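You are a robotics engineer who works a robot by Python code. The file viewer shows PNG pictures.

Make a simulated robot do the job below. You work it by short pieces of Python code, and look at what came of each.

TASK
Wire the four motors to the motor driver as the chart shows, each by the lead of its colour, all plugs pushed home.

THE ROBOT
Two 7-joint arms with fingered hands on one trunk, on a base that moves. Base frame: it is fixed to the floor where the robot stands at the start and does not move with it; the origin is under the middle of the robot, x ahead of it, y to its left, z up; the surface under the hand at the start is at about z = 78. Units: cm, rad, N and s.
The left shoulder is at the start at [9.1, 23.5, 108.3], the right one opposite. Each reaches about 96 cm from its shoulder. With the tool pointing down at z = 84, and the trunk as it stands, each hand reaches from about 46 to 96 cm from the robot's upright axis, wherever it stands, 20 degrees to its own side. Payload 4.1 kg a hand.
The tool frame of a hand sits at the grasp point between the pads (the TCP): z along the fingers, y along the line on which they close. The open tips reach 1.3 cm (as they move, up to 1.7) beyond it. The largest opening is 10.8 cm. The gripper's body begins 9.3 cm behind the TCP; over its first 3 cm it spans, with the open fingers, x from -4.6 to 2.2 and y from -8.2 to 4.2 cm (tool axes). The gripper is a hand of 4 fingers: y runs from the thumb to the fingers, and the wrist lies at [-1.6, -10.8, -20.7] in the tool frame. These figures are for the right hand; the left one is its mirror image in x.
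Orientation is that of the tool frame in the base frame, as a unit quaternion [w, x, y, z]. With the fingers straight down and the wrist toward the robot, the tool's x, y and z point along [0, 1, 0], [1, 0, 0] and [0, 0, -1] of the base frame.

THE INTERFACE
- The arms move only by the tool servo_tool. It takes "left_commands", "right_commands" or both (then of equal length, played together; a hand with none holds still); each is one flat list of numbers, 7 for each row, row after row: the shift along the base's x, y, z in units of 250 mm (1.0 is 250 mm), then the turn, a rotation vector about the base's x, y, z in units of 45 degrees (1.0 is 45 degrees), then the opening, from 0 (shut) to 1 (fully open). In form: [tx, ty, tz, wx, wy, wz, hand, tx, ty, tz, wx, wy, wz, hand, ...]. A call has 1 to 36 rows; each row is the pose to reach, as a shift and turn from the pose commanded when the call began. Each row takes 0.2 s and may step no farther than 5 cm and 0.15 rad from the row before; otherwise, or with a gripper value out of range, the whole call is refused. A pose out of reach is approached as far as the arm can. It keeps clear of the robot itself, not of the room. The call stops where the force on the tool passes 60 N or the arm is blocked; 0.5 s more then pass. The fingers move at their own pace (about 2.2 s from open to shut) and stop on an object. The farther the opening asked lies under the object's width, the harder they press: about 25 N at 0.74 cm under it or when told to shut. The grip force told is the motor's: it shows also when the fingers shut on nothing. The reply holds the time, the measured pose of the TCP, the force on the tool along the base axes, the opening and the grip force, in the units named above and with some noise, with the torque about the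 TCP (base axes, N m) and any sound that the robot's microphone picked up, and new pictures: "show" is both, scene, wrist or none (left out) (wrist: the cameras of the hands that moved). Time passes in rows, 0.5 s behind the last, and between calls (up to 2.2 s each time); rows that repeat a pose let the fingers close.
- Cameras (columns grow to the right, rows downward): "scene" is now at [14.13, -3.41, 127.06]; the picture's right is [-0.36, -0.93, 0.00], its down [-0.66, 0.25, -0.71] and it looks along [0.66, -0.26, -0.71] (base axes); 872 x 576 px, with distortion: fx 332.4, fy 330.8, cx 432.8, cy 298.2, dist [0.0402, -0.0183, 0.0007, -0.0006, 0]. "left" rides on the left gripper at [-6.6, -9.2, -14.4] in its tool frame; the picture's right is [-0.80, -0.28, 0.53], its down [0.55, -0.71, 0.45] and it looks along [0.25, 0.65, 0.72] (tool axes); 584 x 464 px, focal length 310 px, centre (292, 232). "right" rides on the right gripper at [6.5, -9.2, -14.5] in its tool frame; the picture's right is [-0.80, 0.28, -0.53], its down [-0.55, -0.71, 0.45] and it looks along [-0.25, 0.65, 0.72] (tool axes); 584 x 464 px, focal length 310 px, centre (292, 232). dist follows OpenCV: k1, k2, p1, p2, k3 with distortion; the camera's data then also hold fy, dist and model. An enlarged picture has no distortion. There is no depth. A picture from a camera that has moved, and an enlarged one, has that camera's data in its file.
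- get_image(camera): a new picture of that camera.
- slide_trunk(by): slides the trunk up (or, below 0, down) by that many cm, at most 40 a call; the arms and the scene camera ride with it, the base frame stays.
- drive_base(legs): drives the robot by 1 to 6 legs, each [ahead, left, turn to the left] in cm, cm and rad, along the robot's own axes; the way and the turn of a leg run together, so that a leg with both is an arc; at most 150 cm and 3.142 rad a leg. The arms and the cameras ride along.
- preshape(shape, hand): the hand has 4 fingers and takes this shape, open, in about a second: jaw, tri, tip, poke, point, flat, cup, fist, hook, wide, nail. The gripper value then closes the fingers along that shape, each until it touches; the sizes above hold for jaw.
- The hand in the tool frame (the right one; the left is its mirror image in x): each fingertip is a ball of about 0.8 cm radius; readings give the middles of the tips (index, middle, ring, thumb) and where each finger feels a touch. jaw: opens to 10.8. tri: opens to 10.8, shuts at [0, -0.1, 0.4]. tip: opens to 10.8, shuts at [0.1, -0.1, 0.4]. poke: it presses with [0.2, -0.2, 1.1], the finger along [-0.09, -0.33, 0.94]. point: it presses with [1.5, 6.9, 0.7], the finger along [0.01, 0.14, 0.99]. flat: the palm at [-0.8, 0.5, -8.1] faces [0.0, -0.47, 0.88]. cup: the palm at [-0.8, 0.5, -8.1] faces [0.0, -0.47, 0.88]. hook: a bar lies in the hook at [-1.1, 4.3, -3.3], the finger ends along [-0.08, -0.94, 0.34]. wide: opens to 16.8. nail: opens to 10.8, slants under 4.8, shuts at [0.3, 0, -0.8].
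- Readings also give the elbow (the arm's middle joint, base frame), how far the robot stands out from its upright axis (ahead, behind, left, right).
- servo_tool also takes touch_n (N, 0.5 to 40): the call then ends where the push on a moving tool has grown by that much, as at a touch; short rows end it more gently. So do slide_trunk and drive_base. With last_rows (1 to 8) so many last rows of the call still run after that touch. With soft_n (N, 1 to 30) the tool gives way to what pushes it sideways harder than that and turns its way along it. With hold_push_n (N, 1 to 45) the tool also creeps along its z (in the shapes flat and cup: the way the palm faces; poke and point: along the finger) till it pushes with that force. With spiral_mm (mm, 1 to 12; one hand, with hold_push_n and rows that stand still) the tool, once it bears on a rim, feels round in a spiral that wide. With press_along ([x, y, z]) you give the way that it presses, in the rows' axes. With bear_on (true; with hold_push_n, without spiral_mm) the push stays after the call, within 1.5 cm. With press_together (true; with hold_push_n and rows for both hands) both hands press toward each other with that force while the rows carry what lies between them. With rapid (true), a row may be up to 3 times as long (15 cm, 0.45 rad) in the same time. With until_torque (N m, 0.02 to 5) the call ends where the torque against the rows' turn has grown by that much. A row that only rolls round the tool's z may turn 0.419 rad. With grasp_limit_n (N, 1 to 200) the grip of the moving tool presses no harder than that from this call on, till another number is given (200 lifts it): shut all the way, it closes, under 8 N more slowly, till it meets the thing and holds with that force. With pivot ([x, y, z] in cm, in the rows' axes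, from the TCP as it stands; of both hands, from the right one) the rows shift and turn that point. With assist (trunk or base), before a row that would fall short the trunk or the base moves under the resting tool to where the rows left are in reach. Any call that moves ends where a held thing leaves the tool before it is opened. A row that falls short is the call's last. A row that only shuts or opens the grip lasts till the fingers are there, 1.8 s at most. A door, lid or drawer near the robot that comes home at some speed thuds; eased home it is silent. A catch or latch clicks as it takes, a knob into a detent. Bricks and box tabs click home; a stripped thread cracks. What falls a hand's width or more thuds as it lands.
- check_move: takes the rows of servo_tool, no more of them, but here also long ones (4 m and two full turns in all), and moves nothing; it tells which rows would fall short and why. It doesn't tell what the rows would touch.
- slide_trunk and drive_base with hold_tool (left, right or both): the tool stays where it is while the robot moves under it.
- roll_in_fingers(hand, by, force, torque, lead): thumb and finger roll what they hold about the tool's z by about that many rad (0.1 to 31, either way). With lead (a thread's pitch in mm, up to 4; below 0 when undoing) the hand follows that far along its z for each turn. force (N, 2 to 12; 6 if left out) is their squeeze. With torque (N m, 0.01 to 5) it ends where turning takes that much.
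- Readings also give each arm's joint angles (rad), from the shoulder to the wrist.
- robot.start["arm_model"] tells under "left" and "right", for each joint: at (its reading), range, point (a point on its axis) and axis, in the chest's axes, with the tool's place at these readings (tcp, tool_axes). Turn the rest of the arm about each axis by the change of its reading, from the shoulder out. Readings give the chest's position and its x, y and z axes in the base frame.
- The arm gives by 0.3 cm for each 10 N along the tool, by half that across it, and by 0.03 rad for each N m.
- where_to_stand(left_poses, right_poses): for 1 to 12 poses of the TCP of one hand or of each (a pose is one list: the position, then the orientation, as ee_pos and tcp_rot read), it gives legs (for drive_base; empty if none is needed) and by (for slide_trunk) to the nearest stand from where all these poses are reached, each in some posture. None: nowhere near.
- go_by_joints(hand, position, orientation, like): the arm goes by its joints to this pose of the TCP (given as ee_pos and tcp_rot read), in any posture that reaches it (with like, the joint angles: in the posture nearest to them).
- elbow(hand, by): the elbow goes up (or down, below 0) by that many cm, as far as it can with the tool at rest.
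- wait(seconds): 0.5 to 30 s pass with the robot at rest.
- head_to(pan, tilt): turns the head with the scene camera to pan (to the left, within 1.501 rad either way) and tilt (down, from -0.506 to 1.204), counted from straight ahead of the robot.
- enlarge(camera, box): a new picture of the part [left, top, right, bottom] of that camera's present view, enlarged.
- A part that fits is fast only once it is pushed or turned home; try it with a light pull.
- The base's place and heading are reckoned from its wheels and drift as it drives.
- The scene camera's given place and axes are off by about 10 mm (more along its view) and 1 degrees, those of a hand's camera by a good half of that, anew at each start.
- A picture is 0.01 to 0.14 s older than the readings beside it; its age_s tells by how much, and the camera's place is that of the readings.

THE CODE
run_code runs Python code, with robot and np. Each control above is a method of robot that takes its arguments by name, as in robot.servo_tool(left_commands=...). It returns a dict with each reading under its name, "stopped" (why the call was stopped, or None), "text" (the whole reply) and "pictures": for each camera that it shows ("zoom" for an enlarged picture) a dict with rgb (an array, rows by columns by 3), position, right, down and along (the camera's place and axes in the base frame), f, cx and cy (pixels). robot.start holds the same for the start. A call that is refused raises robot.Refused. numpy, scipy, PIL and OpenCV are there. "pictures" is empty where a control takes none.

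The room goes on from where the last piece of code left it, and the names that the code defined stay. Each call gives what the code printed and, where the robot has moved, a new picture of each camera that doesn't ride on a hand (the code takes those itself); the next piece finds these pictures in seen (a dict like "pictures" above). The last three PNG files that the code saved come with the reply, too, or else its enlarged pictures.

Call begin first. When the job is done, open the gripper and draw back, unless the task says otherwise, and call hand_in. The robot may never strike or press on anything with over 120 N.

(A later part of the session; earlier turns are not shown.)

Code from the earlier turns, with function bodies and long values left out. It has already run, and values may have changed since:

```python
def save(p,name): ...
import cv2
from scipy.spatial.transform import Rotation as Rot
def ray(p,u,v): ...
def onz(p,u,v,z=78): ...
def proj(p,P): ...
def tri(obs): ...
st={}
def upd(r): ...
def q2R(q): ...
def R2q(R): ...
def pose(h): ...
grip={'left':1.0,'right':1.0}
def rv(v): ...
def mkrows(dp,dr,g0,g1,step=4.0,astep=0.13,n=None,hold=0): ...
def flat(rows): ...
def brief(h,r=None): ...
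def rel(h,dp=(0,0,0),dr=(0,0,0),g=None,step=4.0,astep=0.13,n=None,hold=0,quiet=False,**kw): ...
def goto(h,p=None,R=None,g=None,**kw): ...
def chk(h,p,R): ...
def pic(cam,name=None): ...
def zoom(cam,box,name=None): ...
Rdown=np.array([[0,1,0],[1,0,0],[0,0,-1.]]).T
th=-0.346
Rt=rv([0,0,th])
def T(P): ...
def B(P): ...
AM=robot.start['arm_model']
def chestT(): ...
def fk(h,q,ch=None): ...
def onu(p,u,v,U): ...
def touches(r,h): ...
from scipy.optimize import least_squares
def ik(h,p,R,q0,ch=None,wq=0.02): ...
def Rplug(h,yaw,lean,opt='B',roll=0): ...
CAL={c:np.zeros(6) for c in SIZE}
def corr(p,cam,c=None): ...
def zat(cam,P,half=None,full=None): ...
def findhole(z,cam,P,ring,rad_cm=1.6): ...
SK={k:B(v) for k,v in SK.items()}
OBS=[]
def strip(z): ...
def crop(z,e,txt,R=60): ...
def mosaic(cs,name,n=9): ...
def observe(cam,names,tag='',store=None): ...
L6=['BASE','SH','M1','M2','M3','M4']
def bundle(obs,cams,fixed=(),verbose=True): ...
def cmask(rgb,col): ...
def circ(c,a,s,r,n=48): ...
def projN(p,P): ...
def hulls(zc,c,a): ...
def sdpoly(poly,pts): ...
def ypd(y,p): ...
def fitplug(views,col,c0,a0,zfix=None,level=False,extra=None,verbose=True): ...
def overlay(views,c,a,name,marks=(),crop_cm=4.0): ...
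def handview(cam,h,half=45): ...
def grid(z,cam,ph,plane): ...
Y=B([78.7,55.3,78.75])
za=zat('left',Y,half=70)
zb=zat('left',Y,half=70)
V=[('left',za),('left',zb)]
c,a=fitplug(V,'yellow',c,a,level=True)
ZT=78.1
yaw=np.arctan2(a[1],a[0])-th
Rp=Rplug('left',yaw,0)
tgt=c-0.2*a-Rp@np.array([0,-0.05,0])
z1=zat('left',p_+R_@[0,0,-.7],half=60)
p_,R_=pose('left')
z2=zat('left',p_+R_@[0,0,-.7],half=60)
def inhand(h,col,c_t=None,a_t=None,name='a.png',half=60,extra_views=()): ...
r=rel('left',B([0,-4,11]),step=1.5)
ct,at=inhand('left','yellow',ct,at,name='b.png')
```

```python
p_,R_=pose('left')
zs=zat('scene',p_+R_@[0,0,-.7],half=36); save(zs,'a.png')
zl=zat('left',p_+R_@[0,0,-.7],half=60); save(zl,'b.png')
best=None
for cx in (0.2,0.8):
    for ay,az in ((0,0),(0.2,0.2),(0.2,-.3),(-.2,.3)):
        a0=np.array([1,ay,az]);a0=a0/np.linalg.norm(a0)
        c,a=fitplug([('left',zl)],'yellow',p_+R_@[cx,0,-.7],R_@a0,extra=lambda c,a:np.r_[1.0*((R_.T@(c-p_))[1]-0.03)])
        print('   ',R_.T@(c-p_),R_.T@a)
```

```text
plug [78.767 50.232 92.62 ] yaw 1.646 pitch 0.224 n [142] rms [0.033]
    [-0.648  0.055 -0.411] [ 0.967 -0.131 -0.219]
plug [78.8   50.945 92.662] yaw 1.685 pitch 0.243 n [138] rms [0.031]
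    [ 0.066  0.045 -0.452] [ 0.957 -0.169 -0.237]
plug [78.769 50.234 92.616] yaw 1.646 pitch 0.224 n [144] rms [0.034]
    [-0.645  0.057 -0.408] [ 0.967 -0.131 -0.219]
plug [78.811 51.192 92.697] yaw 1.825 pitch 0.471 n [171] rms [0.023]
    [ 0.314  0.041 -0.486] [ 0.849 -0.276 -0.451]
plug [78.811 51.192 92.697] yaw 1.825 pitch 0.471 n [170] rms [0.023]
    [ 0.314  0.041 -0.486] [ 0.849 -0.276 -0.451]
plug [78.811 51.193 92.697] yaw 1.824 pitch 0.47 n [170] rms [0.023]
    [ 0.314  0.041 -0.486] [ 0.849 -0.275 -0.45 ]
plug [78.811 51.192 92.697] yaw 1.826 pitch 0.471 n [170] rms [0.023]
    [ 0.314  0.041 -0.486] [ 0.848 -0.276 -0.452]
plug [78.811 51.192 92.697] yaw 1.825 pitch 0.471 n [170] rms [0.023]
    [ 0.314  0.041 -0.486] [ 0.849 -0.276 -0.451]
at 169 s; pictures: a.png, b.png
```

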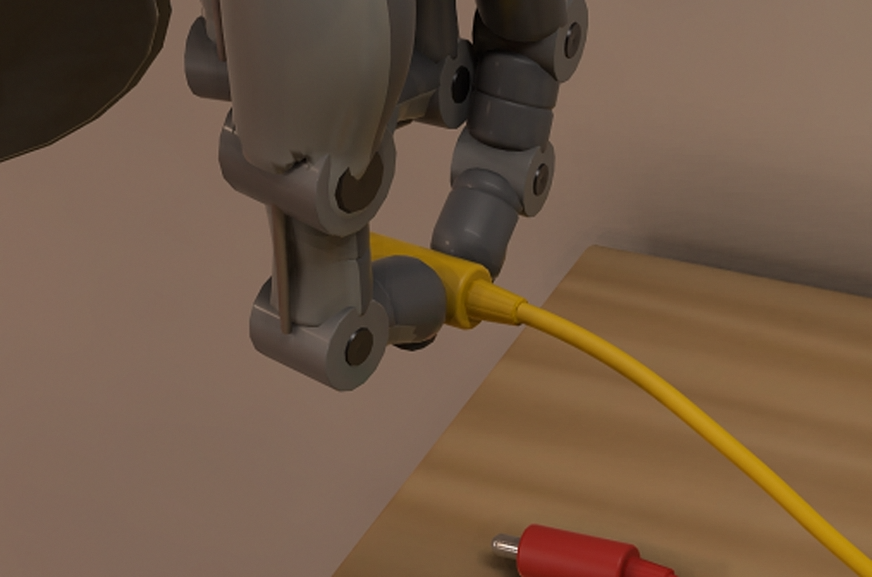

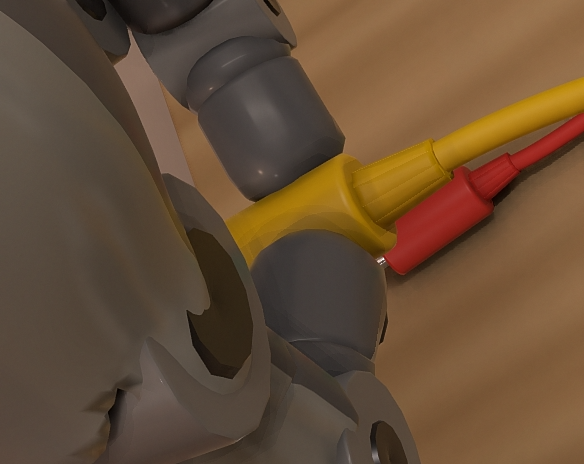

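```python
from scipy.spatial import ConvexHull
DIM=np.array([0.65,2.6,0.45,0.28,1.0,0.1])
def hulls(zc,c,a,D=None):
    PR,PL,r1,r2,bl,ch=DIM if D is None else D
    body=np.vstack([circ(c,a,PL/2-ch,PR),circ(c,a,PL/2,PR-ch),circ(c,a,-PL/2+ch,PR),circ(c,a,-PL/2,PR-ch)])
    boot=np.vstack([circ(c,a,-PL/2,r1),circ(c,a,-PL/2-bl,r2)])
    pin=np.vstack([circ(c,a,PL/2,.25),circ(c,a,PL/2+.75,.25),circ(c,a,PL/2+.95,.12)])
    out=[]
    for X in(body,boot,pin):
        u=projN(zc,X); out.append(u[ConvexHull(u).vertices])
    return out
def edgepts(z,col):
    m=cmask(z['rgb'],col); cs,_=cv2.findContours(m,cv2.RETR_EXTERNAL,cv2.CHAIN_APPROX_NONE)
    pts=np.vstack([k[:,0,:] for k in cs if len(k)>30]).astype(float); H,W=m.shape
    return pts[(pts[:,0]>1)&(pts[:,0]<W-2)&(pts[:,1]>1)&(pts[:,1]<H-2)]
VV=V+[('left',z1)][:0]
fits=[fitplug([v],'yellow',B([78.95,55.25,79.0]),B([0,1,0]),level=True,zfix=79.0) for v in VV]
x=np.r_[DIM,np.concatenate([[c[0],c[1],np.arctan2(a[1],a[0])] for c,a in fits])]
E=[(corr(z,cam),edgepts(z,'yellow')) for cam,z in VV]
def dd(x,i,pts):
    zc=E[i][0]; c=np.r_[x[6+3*i:8+3*i],79.0]; hb,ht,_=hulls(zc,c,ypd(x[8+3*i],0),x[:6]); s=((c-zc['position'])@zc['along'])/zc['f']
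    return (np.minimum(sdpoly(hb,pts),sdpoly(ht,pts))+0.5)*s
for gate in (0.15,0.08,0.05):
    S=[e[1][np.abs(dd(x,i,e[1]))<gate] for i,e in enumerate(E)]
    x=least_squares(lambda x:np.concatenate([dd(x,i,s) for i,s in enumerate(S)]),x,loss='cauchy',f_scale=0.015).x
print(x[:6],x[8]-th,x[11]-th)
DIM=x[:6].copy()
ims=[]
for i,(cam,z) in enumerate(VV):
    im=np.asarray(z['rgb'],np.uint8).copy()
    for q in E[i][1].astype(int): im[q[1],q[0]]=(255,0,0)
    for hh in hulls(E[i][0],np.r_[x[6+3*i:8+3*i],79.0],ypd(x[8+3*i],0)): cv2.polylines(im,[np.round(hh*16).astype(np.int32)],True,(0,255,255),1,cv2.LINE_AA,4)
    ims.append(im)
mosaic(ims,'a.png',2)
c,a=fitplug([('left',zl)],'yellow',p_+R_@[.4,0,-.7],R_@[1,0,0],extra=lambda c,a:np.r_[1.0*((R_.T@(c-p_))[1]-0.03)]); print(R_.T@(c-p_),R_.T@a)
```

```text
plug [78.849 55.183 79.   ] yaw 1.506 pitch 0.0 n [206] rms [0.016]
plug [78.943 55.199 79.   ] yaw 1.506 pitch 0.0 n [241] rms [0.018]
[0.648 2.588 0.409 0.274 1.082 0.049] 1.5058257407676816 1.5066711803403723
plug [78.798 50.928 92.668] yaw 1.678 pitch 0.247 n [140] rms [0.028]
[ 0.049  0.044 -0.458] [ 0.957 -0.162 -0.242]
at 169 s; pictures: a.png
```

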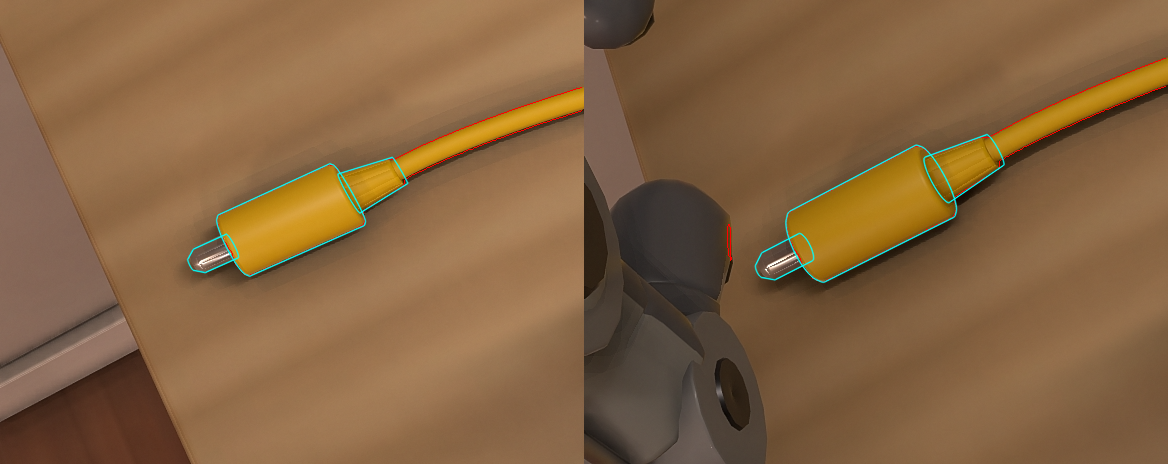

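```python
r=goto('left',B([74,36,101]),Rplug('left',1.2,0),step=2,astep=0.08); touches(r,'left')
zoom('scene',[300,150,700,414],'a.png')
r=goto('left',B([62,30,97]),Rplug('left',0.0,0),step=2,astep=0.08); touches(r,'left'); print(st['left_joint angles'],T(st['left_elbow']))
zoom('scene',[300,150,700,414],'b.png')
p_,R_=pose('left')
zl2=zat('left',p_+R_@[0,0,-.7],half=60); save(zl2,'c.png')
```

```text
left: p=[ 81.96   8.84 100.94] q=[ 0.001  0.911  0.412 -0.002] F=[ 0.8  0.  -0.2] T=[-0.02  0.02  0.01] w=0.68 gf=10.1
  > left_touch: [[-0.17, 0.77, -0.58], -, -, [-0.19, -0.63, -0.67]]
left: p=[68.48  6.98 97.  ] q=[ 0.001  0.985 -0.173 -0.003] F=[-0.7  0.3  0.1] T=[ 0.   -0.02 -0.02] w=0.66 gf=9.5
  > left_touch: [[-0.2, 0.64, -0.54], -, -, [-0.18, -0.58, -0.77]]
[1.004, 1.161, -0.824, 2.098, 1.843, -1.155, -0.518] [ 39.825  66.093 114.71 ]
at 178 s; pictures: scene, a.png, b.png, c.png
```

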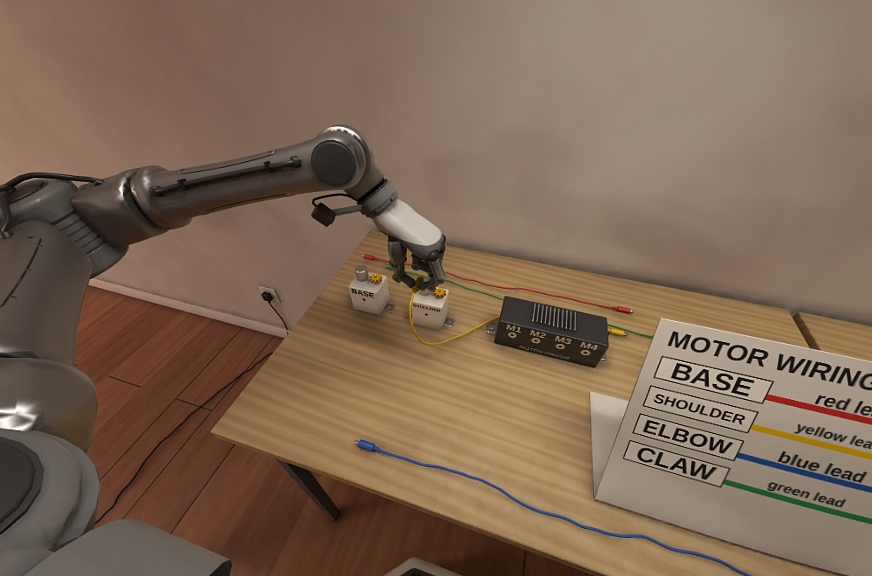

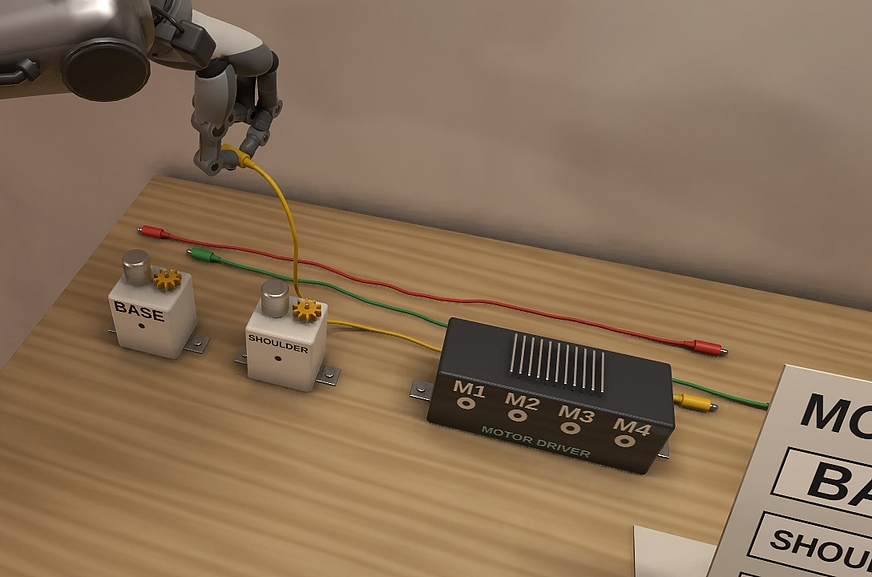

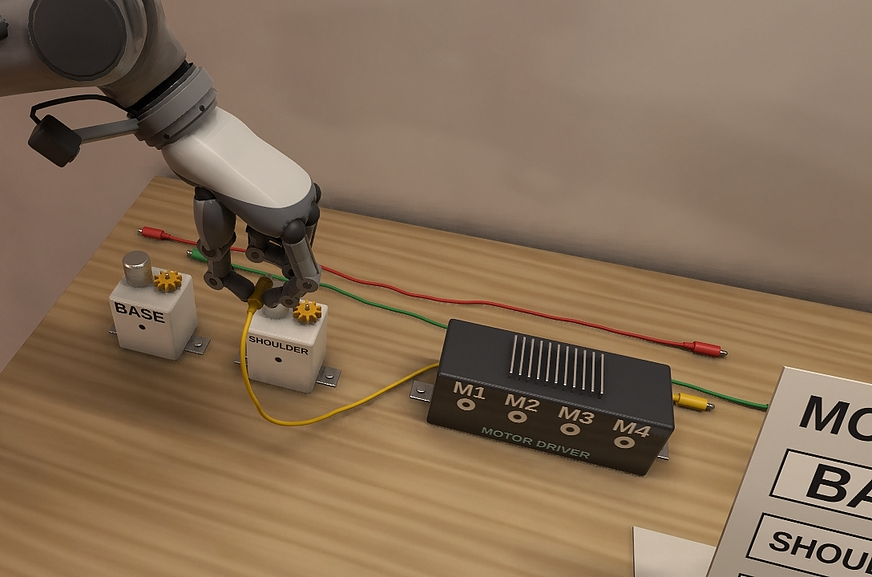

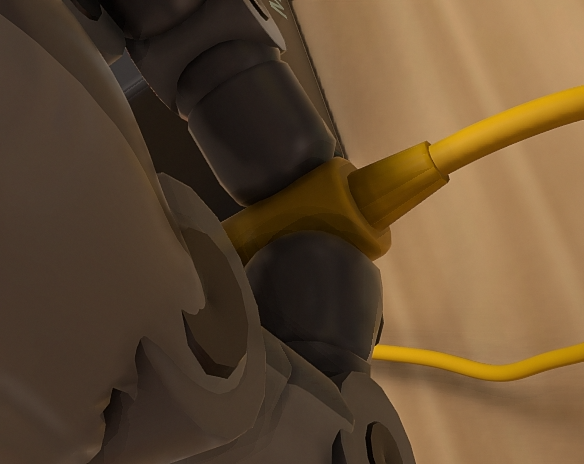

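```python
CHART=[-47.5,-3.5]
def spheres(h,p,R,pts):
    m=np.array([1 if h=='right' else -1,1,1])
    S=[(p+R@(np.array(x)*m),r) for x,r in [((0,0,-1.5),2.5),((0,3,-2.5),2),((0,-3.5,-2.5),2),((-1,1,-6.5),4.5),((-1.2,0,-10),4.5),((-1.5,-5,-13.5),4.2),((-1.6,-10.8,-20.7),6.0),((-1.6,-15.5,-27),5.5),((6.5,-9.8,-15.3),2.8)]]
    for t in (0.15,0.4,0.65,0.85): S.append((pts[5]*(1-t)+pts[3]*t,5.5))
    S.append((pts[3],8.0))
    for t in (0.35,0.7): S.append((pts[3]*(1-t)+pts[1]*t,6.5))
    return S
def boxd(P,lo,hi): return np.linalg.norm(np.maximum(0,np.maximum(np.array(lo)-P,P-np.array(hi))))
def clear(S,other=None):
    out=[]
    for c,r in S:
        P=T(c)
        d=[boxd(P,[34,-160,70],[100,61,78.1]),boxd(P,[68.5,-41,78],[77,50,88.8]),100-P[0],boxd(P,[78,-130,78],[99,-84,108]),boxd(P,[46,-80,78],[62,-60,81])]
        for k in range(5): d.append(boxd(P,[43+3.2*k,CHART[0],78+5.4*k],[47+3.2*k,CHART[1],83.4+5.4*k]))
        if other: d+= [np.linalg.norm(c-c2)-r2 for c2,r2 in other]
        out.append(min(d)-r)
    return np.array(out)
def cursph(h):
    p,R=pose(h); return spheres(h,p,R,fk(h,st[h+'_joint angles'])[2])
CAMT={'right':(np.array([6.5,-9.2,-14.5]),np.array([[-0.80,0.28,-0.53],[-0.55,-0.71,0.45],[-0.25,0.65,0.72]]).T),
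      'left':(np.array([-6.6,-9.2,-14.4]),np.array([[-0.80,-0.28,0.53],[0.55,-0.71,0.45],[0.25,0.65,0.72]]).T)}
def viewpose(h,campos,target,pix,spin):
    pc,Rc_=CAMT[h]; d=Rc_@np.array([(pix[0]-292)/310,(pix[1]-232)/310,1]); d/=np.linalg.norm(d)
    w=target-campos; w/=np.linalg.norm(w)
    R0=Rot.align_vectors([w,[0,0,-1.]],[d,[0,0,1.]],weights=[1000,1])[0].as_matrix()
    R=rv(w*spin)@R0
    return campos-R@pc,R
def findview(h,campos,target,other=None,top=3):
    oh='left' if h=='right' else 'right'
    other=cursph(oh) if other is None else other; res=[]
    pixs=[(130,232),(150,380),(150,90),(300,70),(250,410)]
    for pix in pixs:
        if h=='left': pix=(584-pix[0],pix[1])
        for spin in np.arange(-2.4,2.5,0.6):
            p,R=viewpose(h,campos,target,pix,spin)
            if clear(spheres(h,p,R,[p+[0,0,60]]*7)[:9],other).min()<2.5: continue
            q,e,m,pts=ik(h,p,R,st[h+'_joint angles'])
            if e>0.1: continue
            cl=clear(spheres(h,p,R,pts),other).min()
            ang=np.linalg.norm(Rot.from_matrix(R@pose(h)[1].T).as_rotvec())
            res.append((min(cl,7)+4*min(m,0.5)-ang,cl,m,ang,pix,spin,p,R,q))
    res.sort(key=lambda t:-t[0])
    for t in res[:top]: print('clear %.1f margin %.2f turn %.2f'%t[1:4],t[4],round(t[5],1),T(t[6]),t[8])
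    return res
def pathclear(h,p1,R1,n=8):
    p0,R0=pose(h); dr=Rot.from_matrix(R1@R0.T).as_rotvec(); q=st[h+'_joint angles']; oh='left' if h=='right' else 'right'; O=cursph(oh); o=[]
    for s in np.linspace(0,1,n+1)[1:]:
        p=p0+(p1-p0)*s; R=rv(dr*s)@R0; q,e,m,pts=ik(h,p,R,q); o.append(clear(spheres(h,p,R,pts),O).min())
    return np.round(o,1)
print(st['right_joint angles'])
res=findview('right',B([58,2,103]),B([65,30,83]))
res2=findview('right',B([50,8,105]),B([68,12,83]))
```

```text
[0.485, 1.696, 0.12, 1.539, -1.506, 1.52, -3.009]
clear 7.1 margin 0.34 turn 1.69 (150, 90) -1.8 [ 68.003   6.749 101.612] [ 2.009  0.571 -1.844  2.018 -2.31   1.349 -2.66 ]
clear 6.4 margin 0.35 turn 1.14 (130, 232) -1.2 [66.97   7.511 98.007] [ 1.375  0.812 -1.185  2.105 -2.469  1.365 -2.656]
clear 6.7 margin 0.13 turn 1.97 (300, 70) -1.8 [67.069  3.974 99.562] [ 2.318  0.212 -2.295  1.817 -1.821  1.021 -2.87 ]
at 178 s; pictures: none, as the robot has not moved
```

```python
P=B([56,-30,126]); R=Rt@rv([0,0,0.4])@Rdown
q,e,m,pts=ik('right',P,R,[1.1,1.3,-0.7,2.0,1.6,-1.5,0.3]); print(q,e,m,T(pts[3]))
r=upd(robot.go_by_joints(hand='right',position=list(map(float,P)),orientation=R2q(R),like=list(map(float,q)))); brief('right',r); print(st['right_joint angles']); brief('left')
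r=upd(robot.preshape(shape='nail',hand='right')); grip['right']=1
r=rel('right',g=0.15,hold=4)
res=findview('right',B([58,2,103]),B([65,30,83]))
res2=findview('right',B([52,6,110]),B([68,12,83]))
```

```text
[ 1.222  1.941 -0.611  2.083  2.029 -1.286  0.263] 2.9375092544435778e-05 0.4298809947897255 [ 17.436 -47.338 132.931]
right: p=[ 42.5  -47.11 126.03] q=[-0.002  0.688  0.726  0.001] F=[ 0.   0.4 -0.3] T=[-0.02  0.01 -0.03] w=0.78 gf=0.0
[1.033, 1.962, -0.419, 2.077, 2.054, -1.278, 0.258]
left: p=[68.48  6.98 97.01] q=[ 0.     0.985 -0.172 -0.003] F=[ 0.4  0.8 -0.2] T=[ 0.02  0.   -0.01] w=0.66 gf=9.5
right: p=[ 42.5  -47.12 126.02] q=[-0.001  0.688  0.726  0.   ] F=[-0.3  0.7  0.4] T=[0.01 0.05 0.02] w=1.73 gf=0.0
clear 7.8 margin 0.32 turn 1.83 (300, 70) -1.8 [ 68.656   4.096 102.511] [ 1.714  0.653 -1.707  2.192  0.901 -1.66  -0.027]
clear 6.4 margin 0.24 turn 2.81 (250, 410) -1.8 [55.368  8.467 92.12 ] [ 1.5    0.562 -1.461  2.276  1.461 -1.659 -1.083]
clear 5.5 margin 0.27 turn 2.40 (300, 70) -2.4 [ 68.701  10.727 104.011] [ 1.659  0.584 -1.746  2.248  0.572 -1.666 -0.479]
at 188 s; pictures: scene
```

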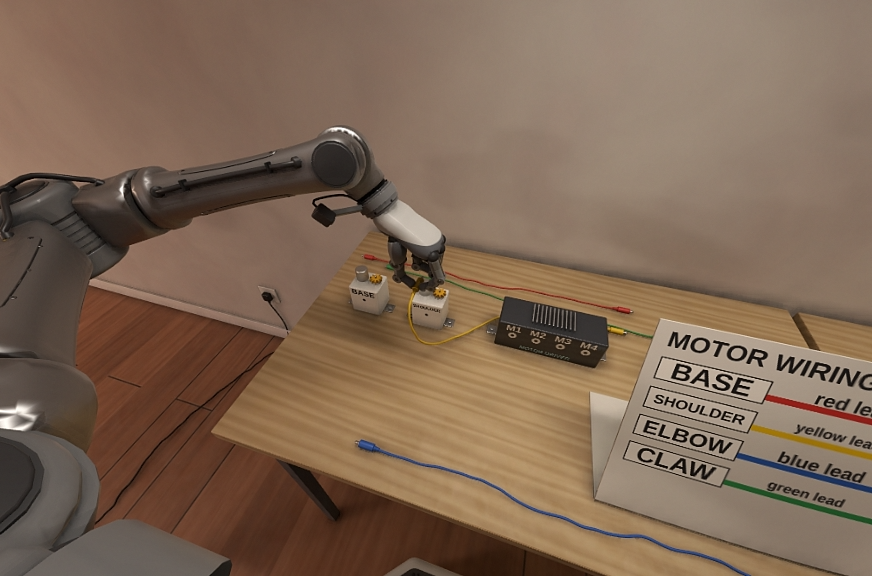

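```python
def sgo(h,P,R,minclear=2.0,**kw):
    cl=pathclear(h,P,R); t=chk(h,P,R).split('\n')[0]
    if cl.min()<minclear or 'every row' not in t:
        print('NOT MOVED',cl,t); return None
    return goto(h,P,R,**kw)
def Ryaw(yaw,pitch=0,roll=0): return Rt@rv([0,0,yaw])@rv([0,pitch,0])@rv([roll,0,0])@Rdown
crops=[];ims=[]
sgo('right',B([62,-5,118]),Ryaw(0.3),quiet=True)
for i,(P,R) in enumerate([((63,2,102),Ryaw(0.2)),((62,5,95),Ryaw(0.3,-0.2)),((62,8,96),Ryaw(0.0,0,0.3)),((62,6,97),Ryaw(0.7,0,0.3)),((64,8,99),Ryaw(1.0,-0.1,0.5))]):
    if sgo('right',B(P),R,quiet=True,hold=2) is None: continue
    p=observe('right',L6,'r%d'%i); ims.append(cv2.resize(p['rgb'],(438,348)))
mosaic(ims,'a.png',3); mosaic(crops,'b.png')
```

```text
right r0 ['SH', 'M1', 'M2', 'M3', 'M4']
NOT MOVED [ 2.2  1.6  1.3  0.6 -0.2 -0.3 -1.2 -1.1] every row is in reach
NOT MOVED [ 2.2  1.5  1.   0.7 -0.1 -0.8 -1.3 -1.1] every row is in reach
NOT MOVED [ 1.6  0.7 -0.4 -0.5 -1.6 -1.9 -1.6 -2.2] every row is in reach
NOT MOVED [ 1.3 -0.5 -1.1 -2.4 -2.7 -2.7 -2.8 -3.6] every row is in reach
at 193 s; pictures: scene, a.png, b.png
```

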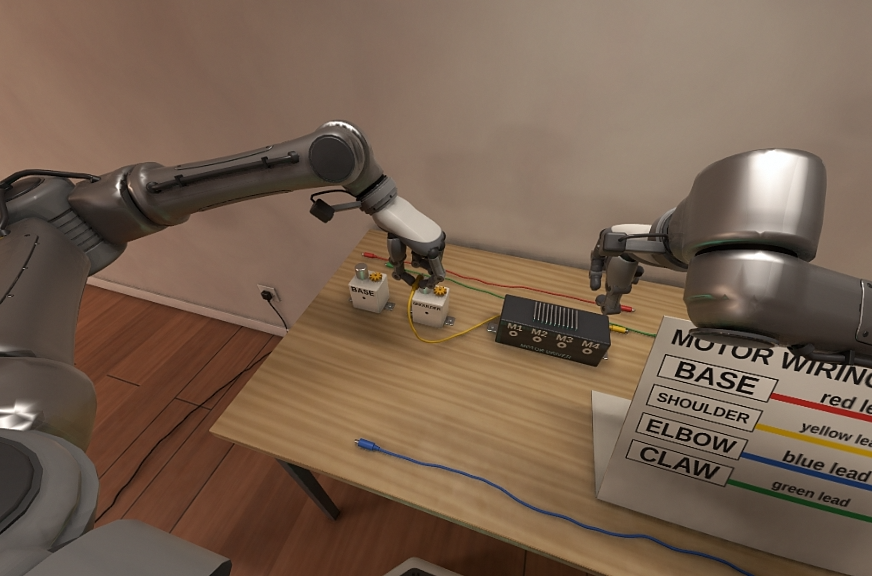

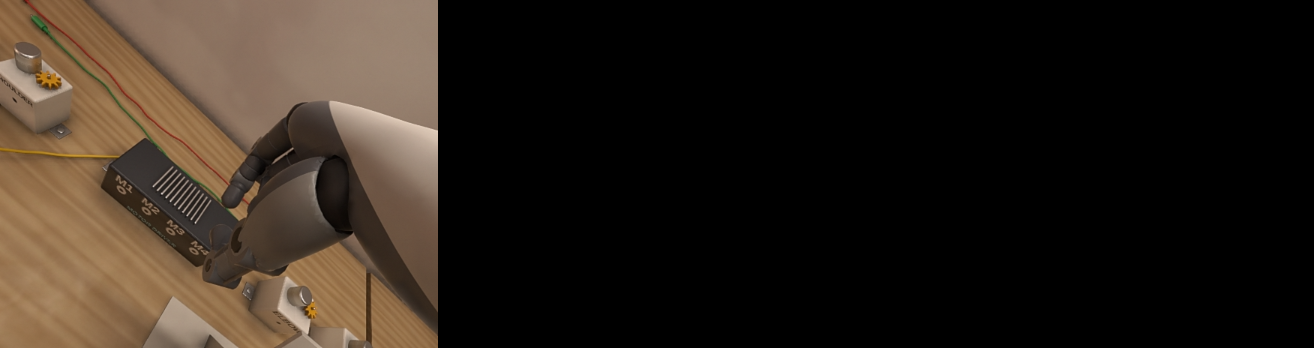

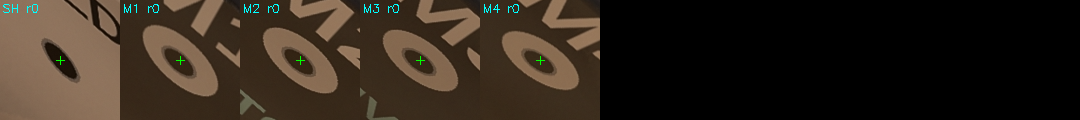

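```python
print(st['right_joint angles'],T(st['right_elbow']))
S=cursph('right'); print(clear(S,cursph('left')).round(1)); print(np.array([T(c) for c,r in S]).round(0).tolist())
print([T(x).round(0).tolist() for x in fk('right',st['right_joint angles'])[2]])
```

```text
[1.182, 0.955, -1.005, 2.429, 0.915, -1.635, 1.429] [ 47.534 -34.43  114.29 ]
[ 3.9  6.6  2.9  2.7  4.3  6.7 12.1 19.7 13.5 11.7 10.   8.5  7.5  4.5 15.2 25. ]
[[63.0, 2.0, 103.0], [66.0, 3.0, 105.0], [59.0, 1.0, 104.0], [64.0, 1.0, 108.0], [63.0, 1.0, 112.0], [58.0, -0.0, 115.0], [52.0, -2.0, 123.0], [48.0, -3.0, 129.0], [52.0, 7.0, 117.0], [51.0, -6.0, 122.0], [50.0, -15.0, 119.0], [49.0, -23.0, 117.0], [48.0, -29.0, 116.0], [48.0, -34.0, 114.0], [37.0, -26.0, 116.0], [26.0, -18.0, 117.0]]
[[15.0, -4.0, 117.0], [17.0, -11.0, 118.0], [26.0, -19.0, 117.0], [48.0, -34.0, 114.0], [49.0, -24.0, 116.0], [52.0, -2.0, 123.0], [55.0, -1.0, 119.0]]
at 193 s; pictures: none, as the robot has not moved
```

```python
r=goto('right',B([63,7,105]),Ryaw(0.2))
r=upd(robot.slide_trunk(by=9,hold_tool='both')); brief('left',r); brief('right'); print(T(st['right_elbow']),T(st['left_elbow']))
crops=[];ims=[]
for i,(P,R) in enumerate([((63,10,95),Ryaw(0.1,-0.15)),((62,12,96),Ryaw(-0.2,0,0.2)),((62,10,99),Ryaw(0.6,0,0.0)),((64,9,101),Ryaw(0.9,0.1,-0.2)),((66,9,103),Ryaw(1.2,0.2,-0.1))]):
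    if sgo('right',B(P),R,quiet=True,hold=2) is None: continue
    p=observe('right',L6,'r%d'%(i+1)); ims.append(cv2.resize(p['rgb'],(438,348)))
if ims: mosaic(ims,'a.png',3); mosaic(crops,'b.png')
```

```text
right: p=[ 61.7  -14.62 105.06] q=[-0.001  0.757  0.654 -0.006] F=[-0.6 -0.1 -0.8] T=[0.03 0.   0.  ] w=1.73 gf=0.0
left: p=[68.56  7.16 96.95] q=[ 0.002  0.985 -0.173  0.001] F=[-0.5  0.3  0.7] T=[-0.04  0.02  0.  ] w=0.67 gf=9.8
right: p=[ 61.66 -14.68 105.06] q=[-0.001  0.756  0.655 -0.004] F=[ 0.2  0.4 -1.2] T=[ 0.02 -0.03  0.  ] w=1.73 gf=0.1
[ 50.087 -30.161 119.16 ] [ 38.863  65.459 118.87 ]
NOT MOVED [4.9 4.  3.2 2.5 1.9 1.6 1.5 1.6] every row is in reach
right r2 ['SH', 'M1']
NOT MOVED [1.1 1.1 1.2 1.1 1.4 1.7 1.5 1.5] every row is in reach
NOT MOVED [1.1 1.  1.4 1.  0.8 0.7 0.7 0.9] every row is in reach
NOT MOVED [0.9 1.1 0.7 0.5 0.9 0.8 0.7 1.1] every row is in reach
at 198 s; pictures: scene, a.png, b.png
```

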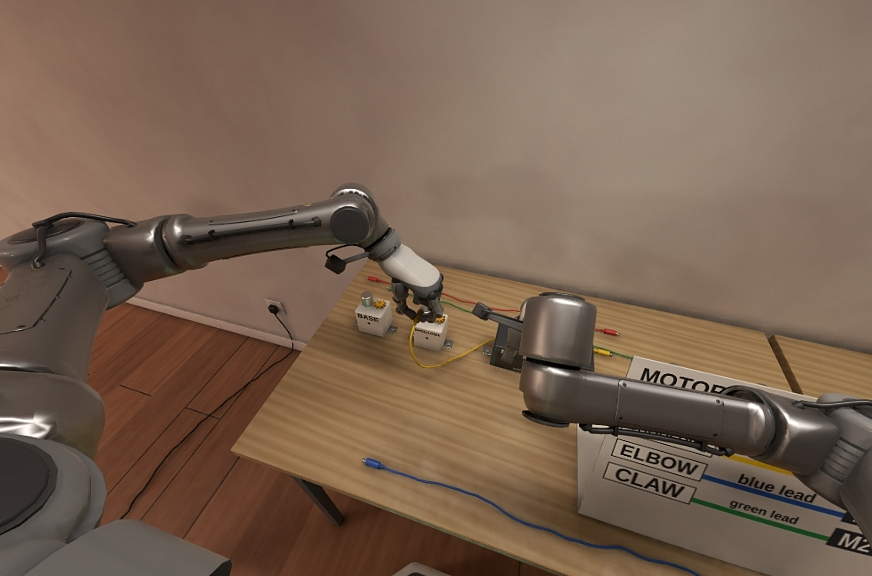

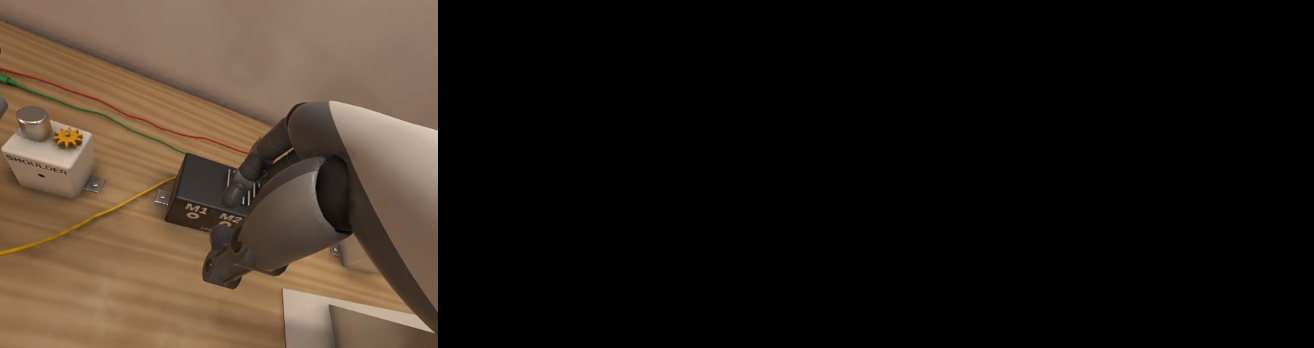

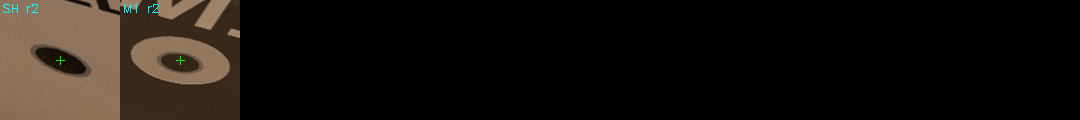

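```python
print(T(st['right_elbow']),clear(cursph('right'),cursph('left')).round(1))
r=upd(robot.elbow(hand='right',by=12)); print(r['stopped'],T(st['right_elbow']),st['right_joint angles'],clear(cursph('right'),cursph('left')).round(1))
crops=[];ims=[]
for i,(P,R) in enumerate([((62,10,102),Ryaw(0.6,0,0.0)),((64,9,103),Ryaw(0.9,0.1,-0.2)),((66,9,105),Ryaw(1.3,0.1,-0.1))]):
    if sgo('right',B(P),R,quiet=True,hold=2) is None: continue
    print(T(st['right_elbow']))
    p=observe('right',L6,'r%d'%(i+3)); ims.append(cv2.resize(p['rgb'],(438,348)))
if ims: mosaic(ims,'a.png',3); mosaic(crops,'b.png')
```

```text
[ 48.387 -24.885 109.17 ] [ 8.2  8.2 11.3  8.9  8.   8.8 11.1 17.6  9.9  8.3  5.2  4.1  3.4  0.5 14.7 27.3]
None [ 52.509 -25.291 120.81 ] [1.297, 0.689, -1.611, 2.272, 0.536, -1.555, 2.25] [ 8.2  8.2 11.3  8.9  8.   8.8 11.1 17.6  9.9  9.4  8.5  9.4 10.2  8.4 17.4 28. ]
NOT MOVED [3.3 0.9 1.2 1.1 0.9 0.8 0.8 0.8] every row is in reach
NOT MOVED [2.2 0.8 0.9 1.1 1.1 1.  0.7 0.6] every row is in reach
NOT MOVED [3.  1.3 0.8 0.8 0.4 0.2 0.6 0.2] every row is in reach
at 199 s; pictures: scene
```

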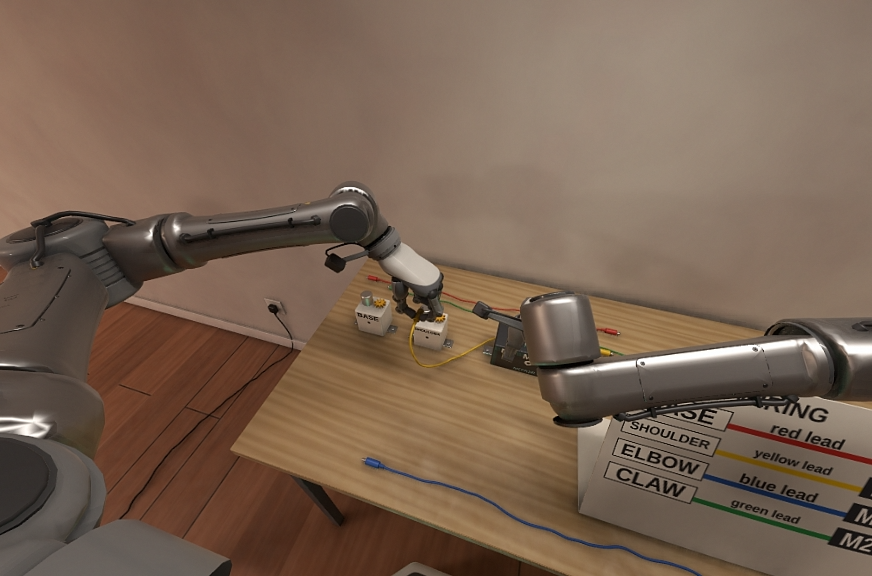

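```python
def ik(h,p,R,q0,ch=None,wq=0.05):
    lo,hi=np.array(AM[h]['range']).T; q0=np.clip(np.array(q0,float),lo+1e-3,hi-1e-3)
    def f(q):
        pp,RR,pts,_=fk(h,q,ch)
        m=np.maximum(0,0.12-np.minimum(q-lo,hi-q))
        return np.r_[(pp-p),20*Rot.from_matrix(RR@R.T).as_rotvec(),wq*(q-q0),0.3*m]
    s=least_squares(f,q0,bounds=(lo,hi),max_nfev=60)
    pp,RR,pts,_=fk(h,s.x,ch)
    return s.x,np.linalg.norm(f(s.x)[:6]),np.minimum(s.x-lo,hi-s.x).min(),pts
def other(h): return 'left' if h=='right' else 'right'
def sgo(h,P,R,minclear=2.0,skip=0,seg=7,**kw):
    p0,R0=pose(h); P=np.array(P,float); dr=Rot.from_matrix(R@R0.T).as_rotvec(); O=cursph(other(h)); q=st[h+'_joint angles']; cl=[]
    for s in np.linspace(0,1,9)[1:]:
        p=p0+(P-p0)*s; Rs=rv(dr*s)@R0; q,e,m,pts=ik(h,p,Rs,q); cl.append(clear(spheres(h,p,Rs,pts),O)[skip:9].min())
    t=chk(h,P,R).split('\n')[0]
    if min(cl)<minclear or 'every row' not in t:
        print('NOT MOVED',np.round(cl,1),t); return None
    n=max(1,int(np.ceil(max(np.linalg.norm(P-p0)/seg,np.linalg.norm(dr)/0.3))))
    kw.setdefault('quiet',True); hold=kw.pop('hold',0)
    for i in range(1,n+1):
        r=goto(h,p0+(P-p0)*i/n,rv(dr*i/n)@R0,hold=hold if i==n else 0,**kw)
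        if r['stopped']: print('STOP',r['stopped']); return None
        c=clear(cursph(h),O)[9:].min()
        if c<6:
            upd(robot.elbow(hand=h,by=8)); c2=clear(cursph(h),O)[9:].min(); print(' elbow clear',round(c,1),'->',round(c2,1))
            if c2<2.5: print('HALT'); return None
    return r
crops=[];ims=[]
for i,(P,R) in enumerate([((62,10,102),Ryaw(0.6,0,0.0)),((64,9,103),Ryaw(0.9,0.1,-0.2)),((66,9,105),Ryaw(1.3,0.1,-0.1))]):
    if sgo('right',B(P),R,hold=2) is None: continue
    print(T(st['right_elbow']))
    p=observe('right',L6,'r%d'%(i+3)); ims.append(cv2.resize(p['rgb'],(438,348)))
if ims: mosaic(ims,'a.png',3); mosaic(crops,'b.png')
```

```text
[ 50.551 -30.653 130.85 ]
right r3 ['SH', 'M1', 'M2', 'M3', 'M4']
[ 50.921 -28.404 135.78 ]
right r4 ['SH', 'M1', 'M2', 'M3', 'M4']
[ 49.65  -28.448 140.48 ]
right r5 ['SH', 'M1', 'M2', 'M3']
at 206 s; pictures: scene, a.png, b.png
```

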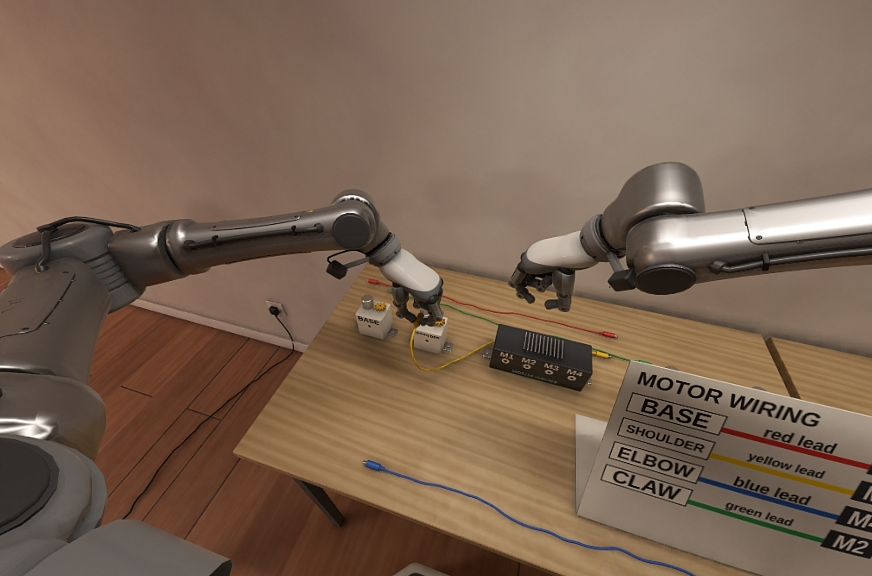

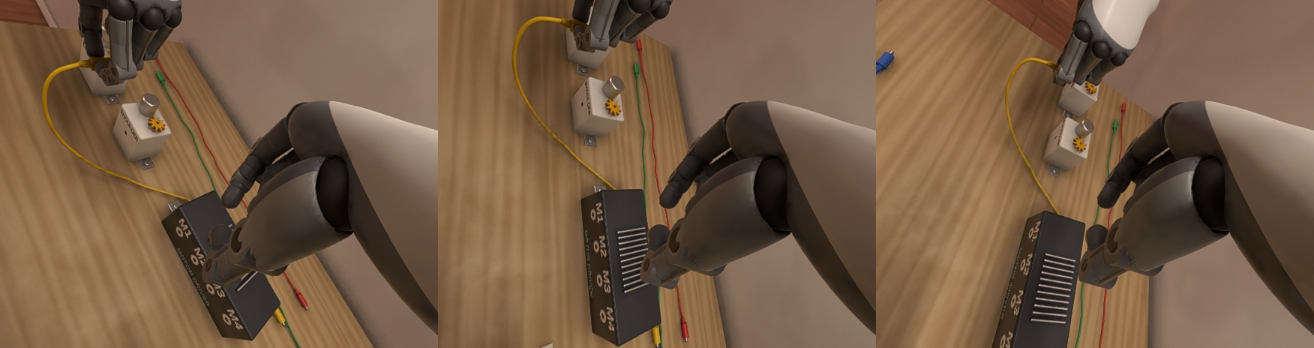

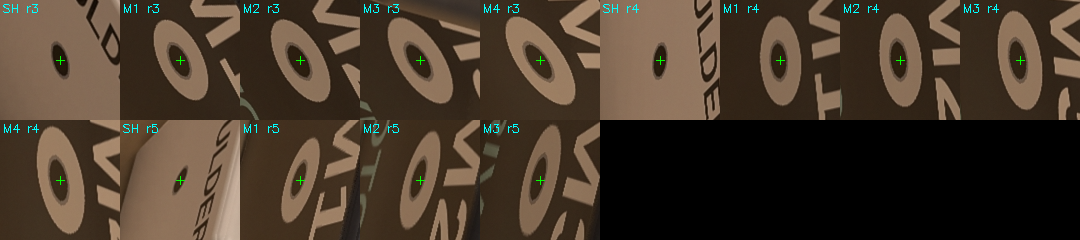

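```python
observe('scene',L6,'s2')
C,P,r_=bundle(OBS,['left','scene','right'])
print([(o[0][0],o[1],o[4],e.round(2).tolist()) for o,e in zip(OBS,r_) if np.abs(e).max()>0.07])
CAL.update(C);SK.update(P)
r=goto('left',B([62,30.4,83]),Rplug('left',0,0),step=1.5,touch_n=4); touches(r,'left')
p_,R_=pose('left')
zr=zat('right',p_+B([2,0,0.7])); zs=zat('scene',p_+B([2,0,0.7]),half=50); zl=zat('left',p_+R_@[0,0,-.7],half=60)
save(zr,'a.png');save(zs,'b.png')
```

```text
scene s2 ['BASE', 'SH', 'M1', 'M2', 'M3', 'M4']
rms cm 0.041 max 0.17
left [ 0.292  0.735 -0.446  0.013 -0.006 -0.007] +- [0.077 0.085 0.078 0.002 0.001 0.001]
scene [-0.064 -0.185  0.176  0.009  0.009 -0.007] +- [0.219 0.254 0.143 0.003 0.003 0.001]
right [ 0.023 -0.515  0.169 -0.018 -0.001 -0.005] +- [0.148 0.212 0.12  0.006 0.004 0.002]
BASE [68.609 45.558 82.52 ] +- [0.052 0.036 0.088]
M1 [68.681 11.62  82.712] +- [0.042 0.036 0.084]
M2 [68.7    6.795 82.751] +- [0.044 0.042 0.085]
M3 [68.717  1.971 82.775] +- [0.049 0.052 0.09 ]
M4 [68.706 -2.833 82.829] +- [0.055 0.067 0.096]
SH [68.494 30.447 82.719] +- [0.051 0.035 0.09 ]
[('l', 'BASE', '6', [-0.11, 0.02]), ('l', 'SH', '6', [-0.07, 0.02]), ('r', 'SH', 'r0', [-0.07, -0.0]), ('r', 'SH', 'r2', [0.0, -0.12]), ('r', 'M1', 'r2', [-0.07, -0.17]), ('r', 'SH', 'r3', [0.02, 0.07]), ('r', 'SH', 'r4', [0.02, 0.1]), ('r', 'M1', 'r4', [0.01, 0.11]), ('r', 'M2', 'r4', [0.0, 0.09]), ('r', 'M3', 'r4', [-0.01, 0.08]), ('r', 'M2', 'r5', [0.08, -0.05]), ('r', 'M3', 'r5', [0.1, -0.05])]
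left: p=[68.44  7.21 83.12] q=[ 0.002  0.985 -0.173  0.   ] F=[-0.5  0.9  0.5] T=[ 0.01 -0.01 -0.01] w=0.73 gf=9.5
  > left_touch: [[-0.33, 0.58, -0.59], -, -, [-0.17, -0.48, -0.62]]
at 213 s; pictures: scene, a.png, b.png
```

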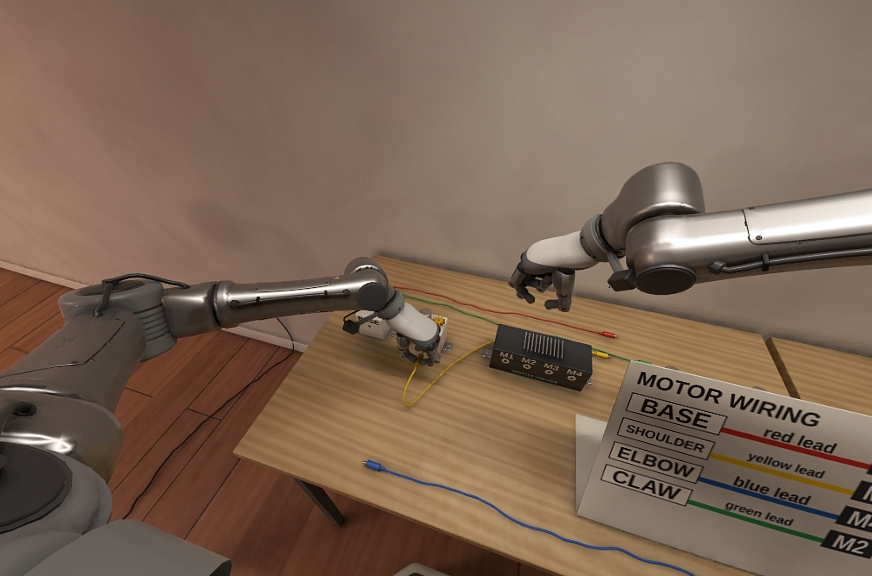

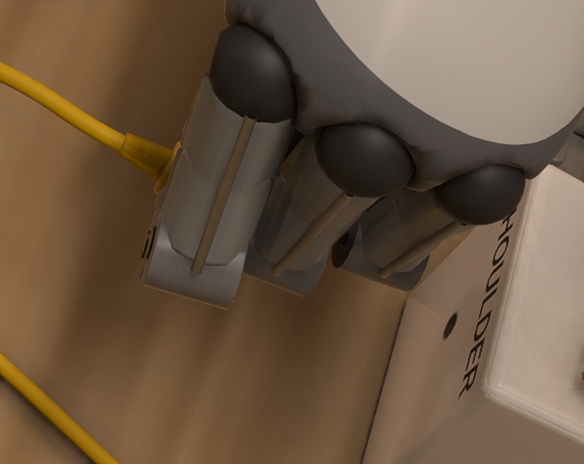

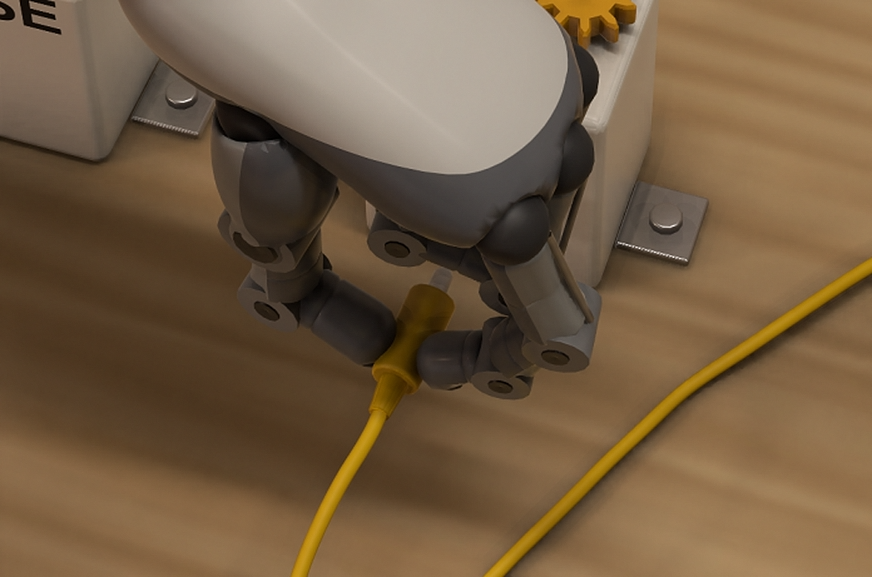

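```python
def cmask(rgb,col):
    h=cv2.cvtColor(cv2.GaussianBlur(np.asarray(rgb,np.uint8),(0,0),1.0),cv2.COLOR_RGB2HSV).astype(int); H,S,V=h[...,0],h[...,1],h[...,2]
    if col=='yellow': m=(H>=15)&(H<=32)&(S>185)&(V>32)
    if col=='red': m=((H<=6)|(H>=172))&(S>150)&(V>25)
    if col=='green': m=(H>=40)&(H<=90)&(S>80)&(V>15)
    if col=='blue': m=(H>=100)&(H<=125)&(S>80)&(V>18)
    return cv2.morphologyEx(cv2.morphologyEx(m.astype(np.uint8),cv2.MORPH_OPEN,np.ones((3,3),np.uint8)),cv2.MORPH_CLOSE,np.ones((5,5),np.uint8))
def fitmulti(views,col,c0,a0,extra=None,osig=0.25,starts=((0,0,0),),verbose=True):
    """shared axis; the first view fixes the centre, the others get a small image offset each"""
    D=[]
    for cam,z in views:
        zc=corr(z,cam); s=((c0-zc['position'])@zc['along'])/z['f']; pts=edgepts(z,col)
        pts=pts[np.linalg.norm(pts-proj(zc,c0),axis=1)*s<4]; pts=pts[::max(1,len(pts)//300)]
        D.append((zc,pts,s))
    n=len(D)
    def cen(x,i): return x[:3] if i==0 else x[:3]+D[i][0]['right']*x[3+2*i]+D[i][0]['down']*x[4+2*i]
    def dist(x,i,pts):
        hb,ht,hp=hulls(D[i][0],cen(x,i),ypd(x[3],x[4])); return (np.minimum(sdpoly(hb,pts),sdpoly(ht,pts))+0.5)*D[i][2]
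    best=None
    for dx,dy,dp in starts:
        x=np.r_[c0+dx*a0,np.arctan2(a0[1],a0[0])+dy,np.arcsin(a0[2])+dp,np.zeros(2*n-2)]; xin=x.copy()
        for gate,fs in((0.6,0.2),(0.3,0.07),(0.15,0.03),(0.08,0.015),(0.06,0.012)):
            sel=[d[1][np.abs(dist(x,i,d[1]))<gate] for i,d in enumerate(D)]
            def res(x):
                o=np.concatenate([dist(x,i,p) for i,p in enumerate(sel) if len(p)]); o=np.sign(o)*np.sqrt(np.log1p((o/fs)**2))*fs
                pr=[0.02*(x[:3]-xin[:3]),0.05*(x[3:5]-xin[3:5]),x[5:]*0.03/osig]
                if extra is not None: pr.append(extra(x[:3],ypd(x[3],x[4])))
                return np.concatenate([o]+pr)
            x=least_squares(res,x,max_nfev=20).x
        sc=[np.exp(-(dist(x,i,d[1])/0.03)**2).sum() for i,d in enumerate(D)]
        if best is None or sum(sc)>best[0]: best=(sum(sc),x,sc)
    _,x,sc=best; a=ypd(x[3],x[4])
    if verbose: print('plug',T(x[:3]),'yaw %.3f pitch %.3f'%(x[3]-th,x[4]),'score',np.round(sc),'offs',x[5:].round(2))
    return [cen(x,i) for i in range(n)],a
def overlay2(views,cs,a,name,marks=(),crop_cm=3.2):
    ims=[]
    for (cam,z),c in zip(views,cs):
        zc=corr(z,cam); im=np.asarray(z['rgb'],np.uint8); im=(255*(im/255.)**0.65).astype(np.uint8)
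        u=proj(zc,c); R=int(crop_cm*z['f']/((c-zc['position'])@zc['along'])); k=440/(2*R)
        M=np.array([[k,0,220-k*u[0]],[0,k,220-k*u[1]]]); im=cv2.warpAffine(im,M,(440,440),flags=cv2.INTER_CUBIC)
        for hh in hulls(zc,c,a): cv2.polylines(im,[np.round((hh*k+M[:,2])*16).astype(np.int32)],True,(0,255,255),1,cv2.LINE_AA,4)
        for P in marks: cv2.drawMarker(im,tuple(int(round(t)) for t in proj(zc,P)*k+M[:,2]),(255,0,255),cv2.MARKER_CROSS,10,1)
        ims.append(im)
    mosaic(ims,name,min(3,len(ims)))
ST=((0,0,0),(0.3,0,0.3),(0.3,-0.15,0.15),(0.3,0.15,-0.1))
VV=[('left',zl),('scene',zs),('right',zr)]
cs,a=fitmulti(VV,'yellow',p_+R_@[.3,0,-.55],R_@[1,0,0],starts=ST,extra=lambda c,a:np.r_[0.3*((R_.T@(c-p_))[1]-0.03)])
print(R_.T@(cs[0]-p_),R_.T@a)
overlay2(VV,cs,a,'a.png')
```

```text
plug [62.288 30.006 83.566] yaw -0.048 pitch 0.046 score [ 55. 151. 100.] offs [-0.12 -0.08 -0.   -0.18]
[ 0.349 -0.012 -0.446] [ 0.998  0.046 -0.045]
at 213 s; pictures: a.png
```

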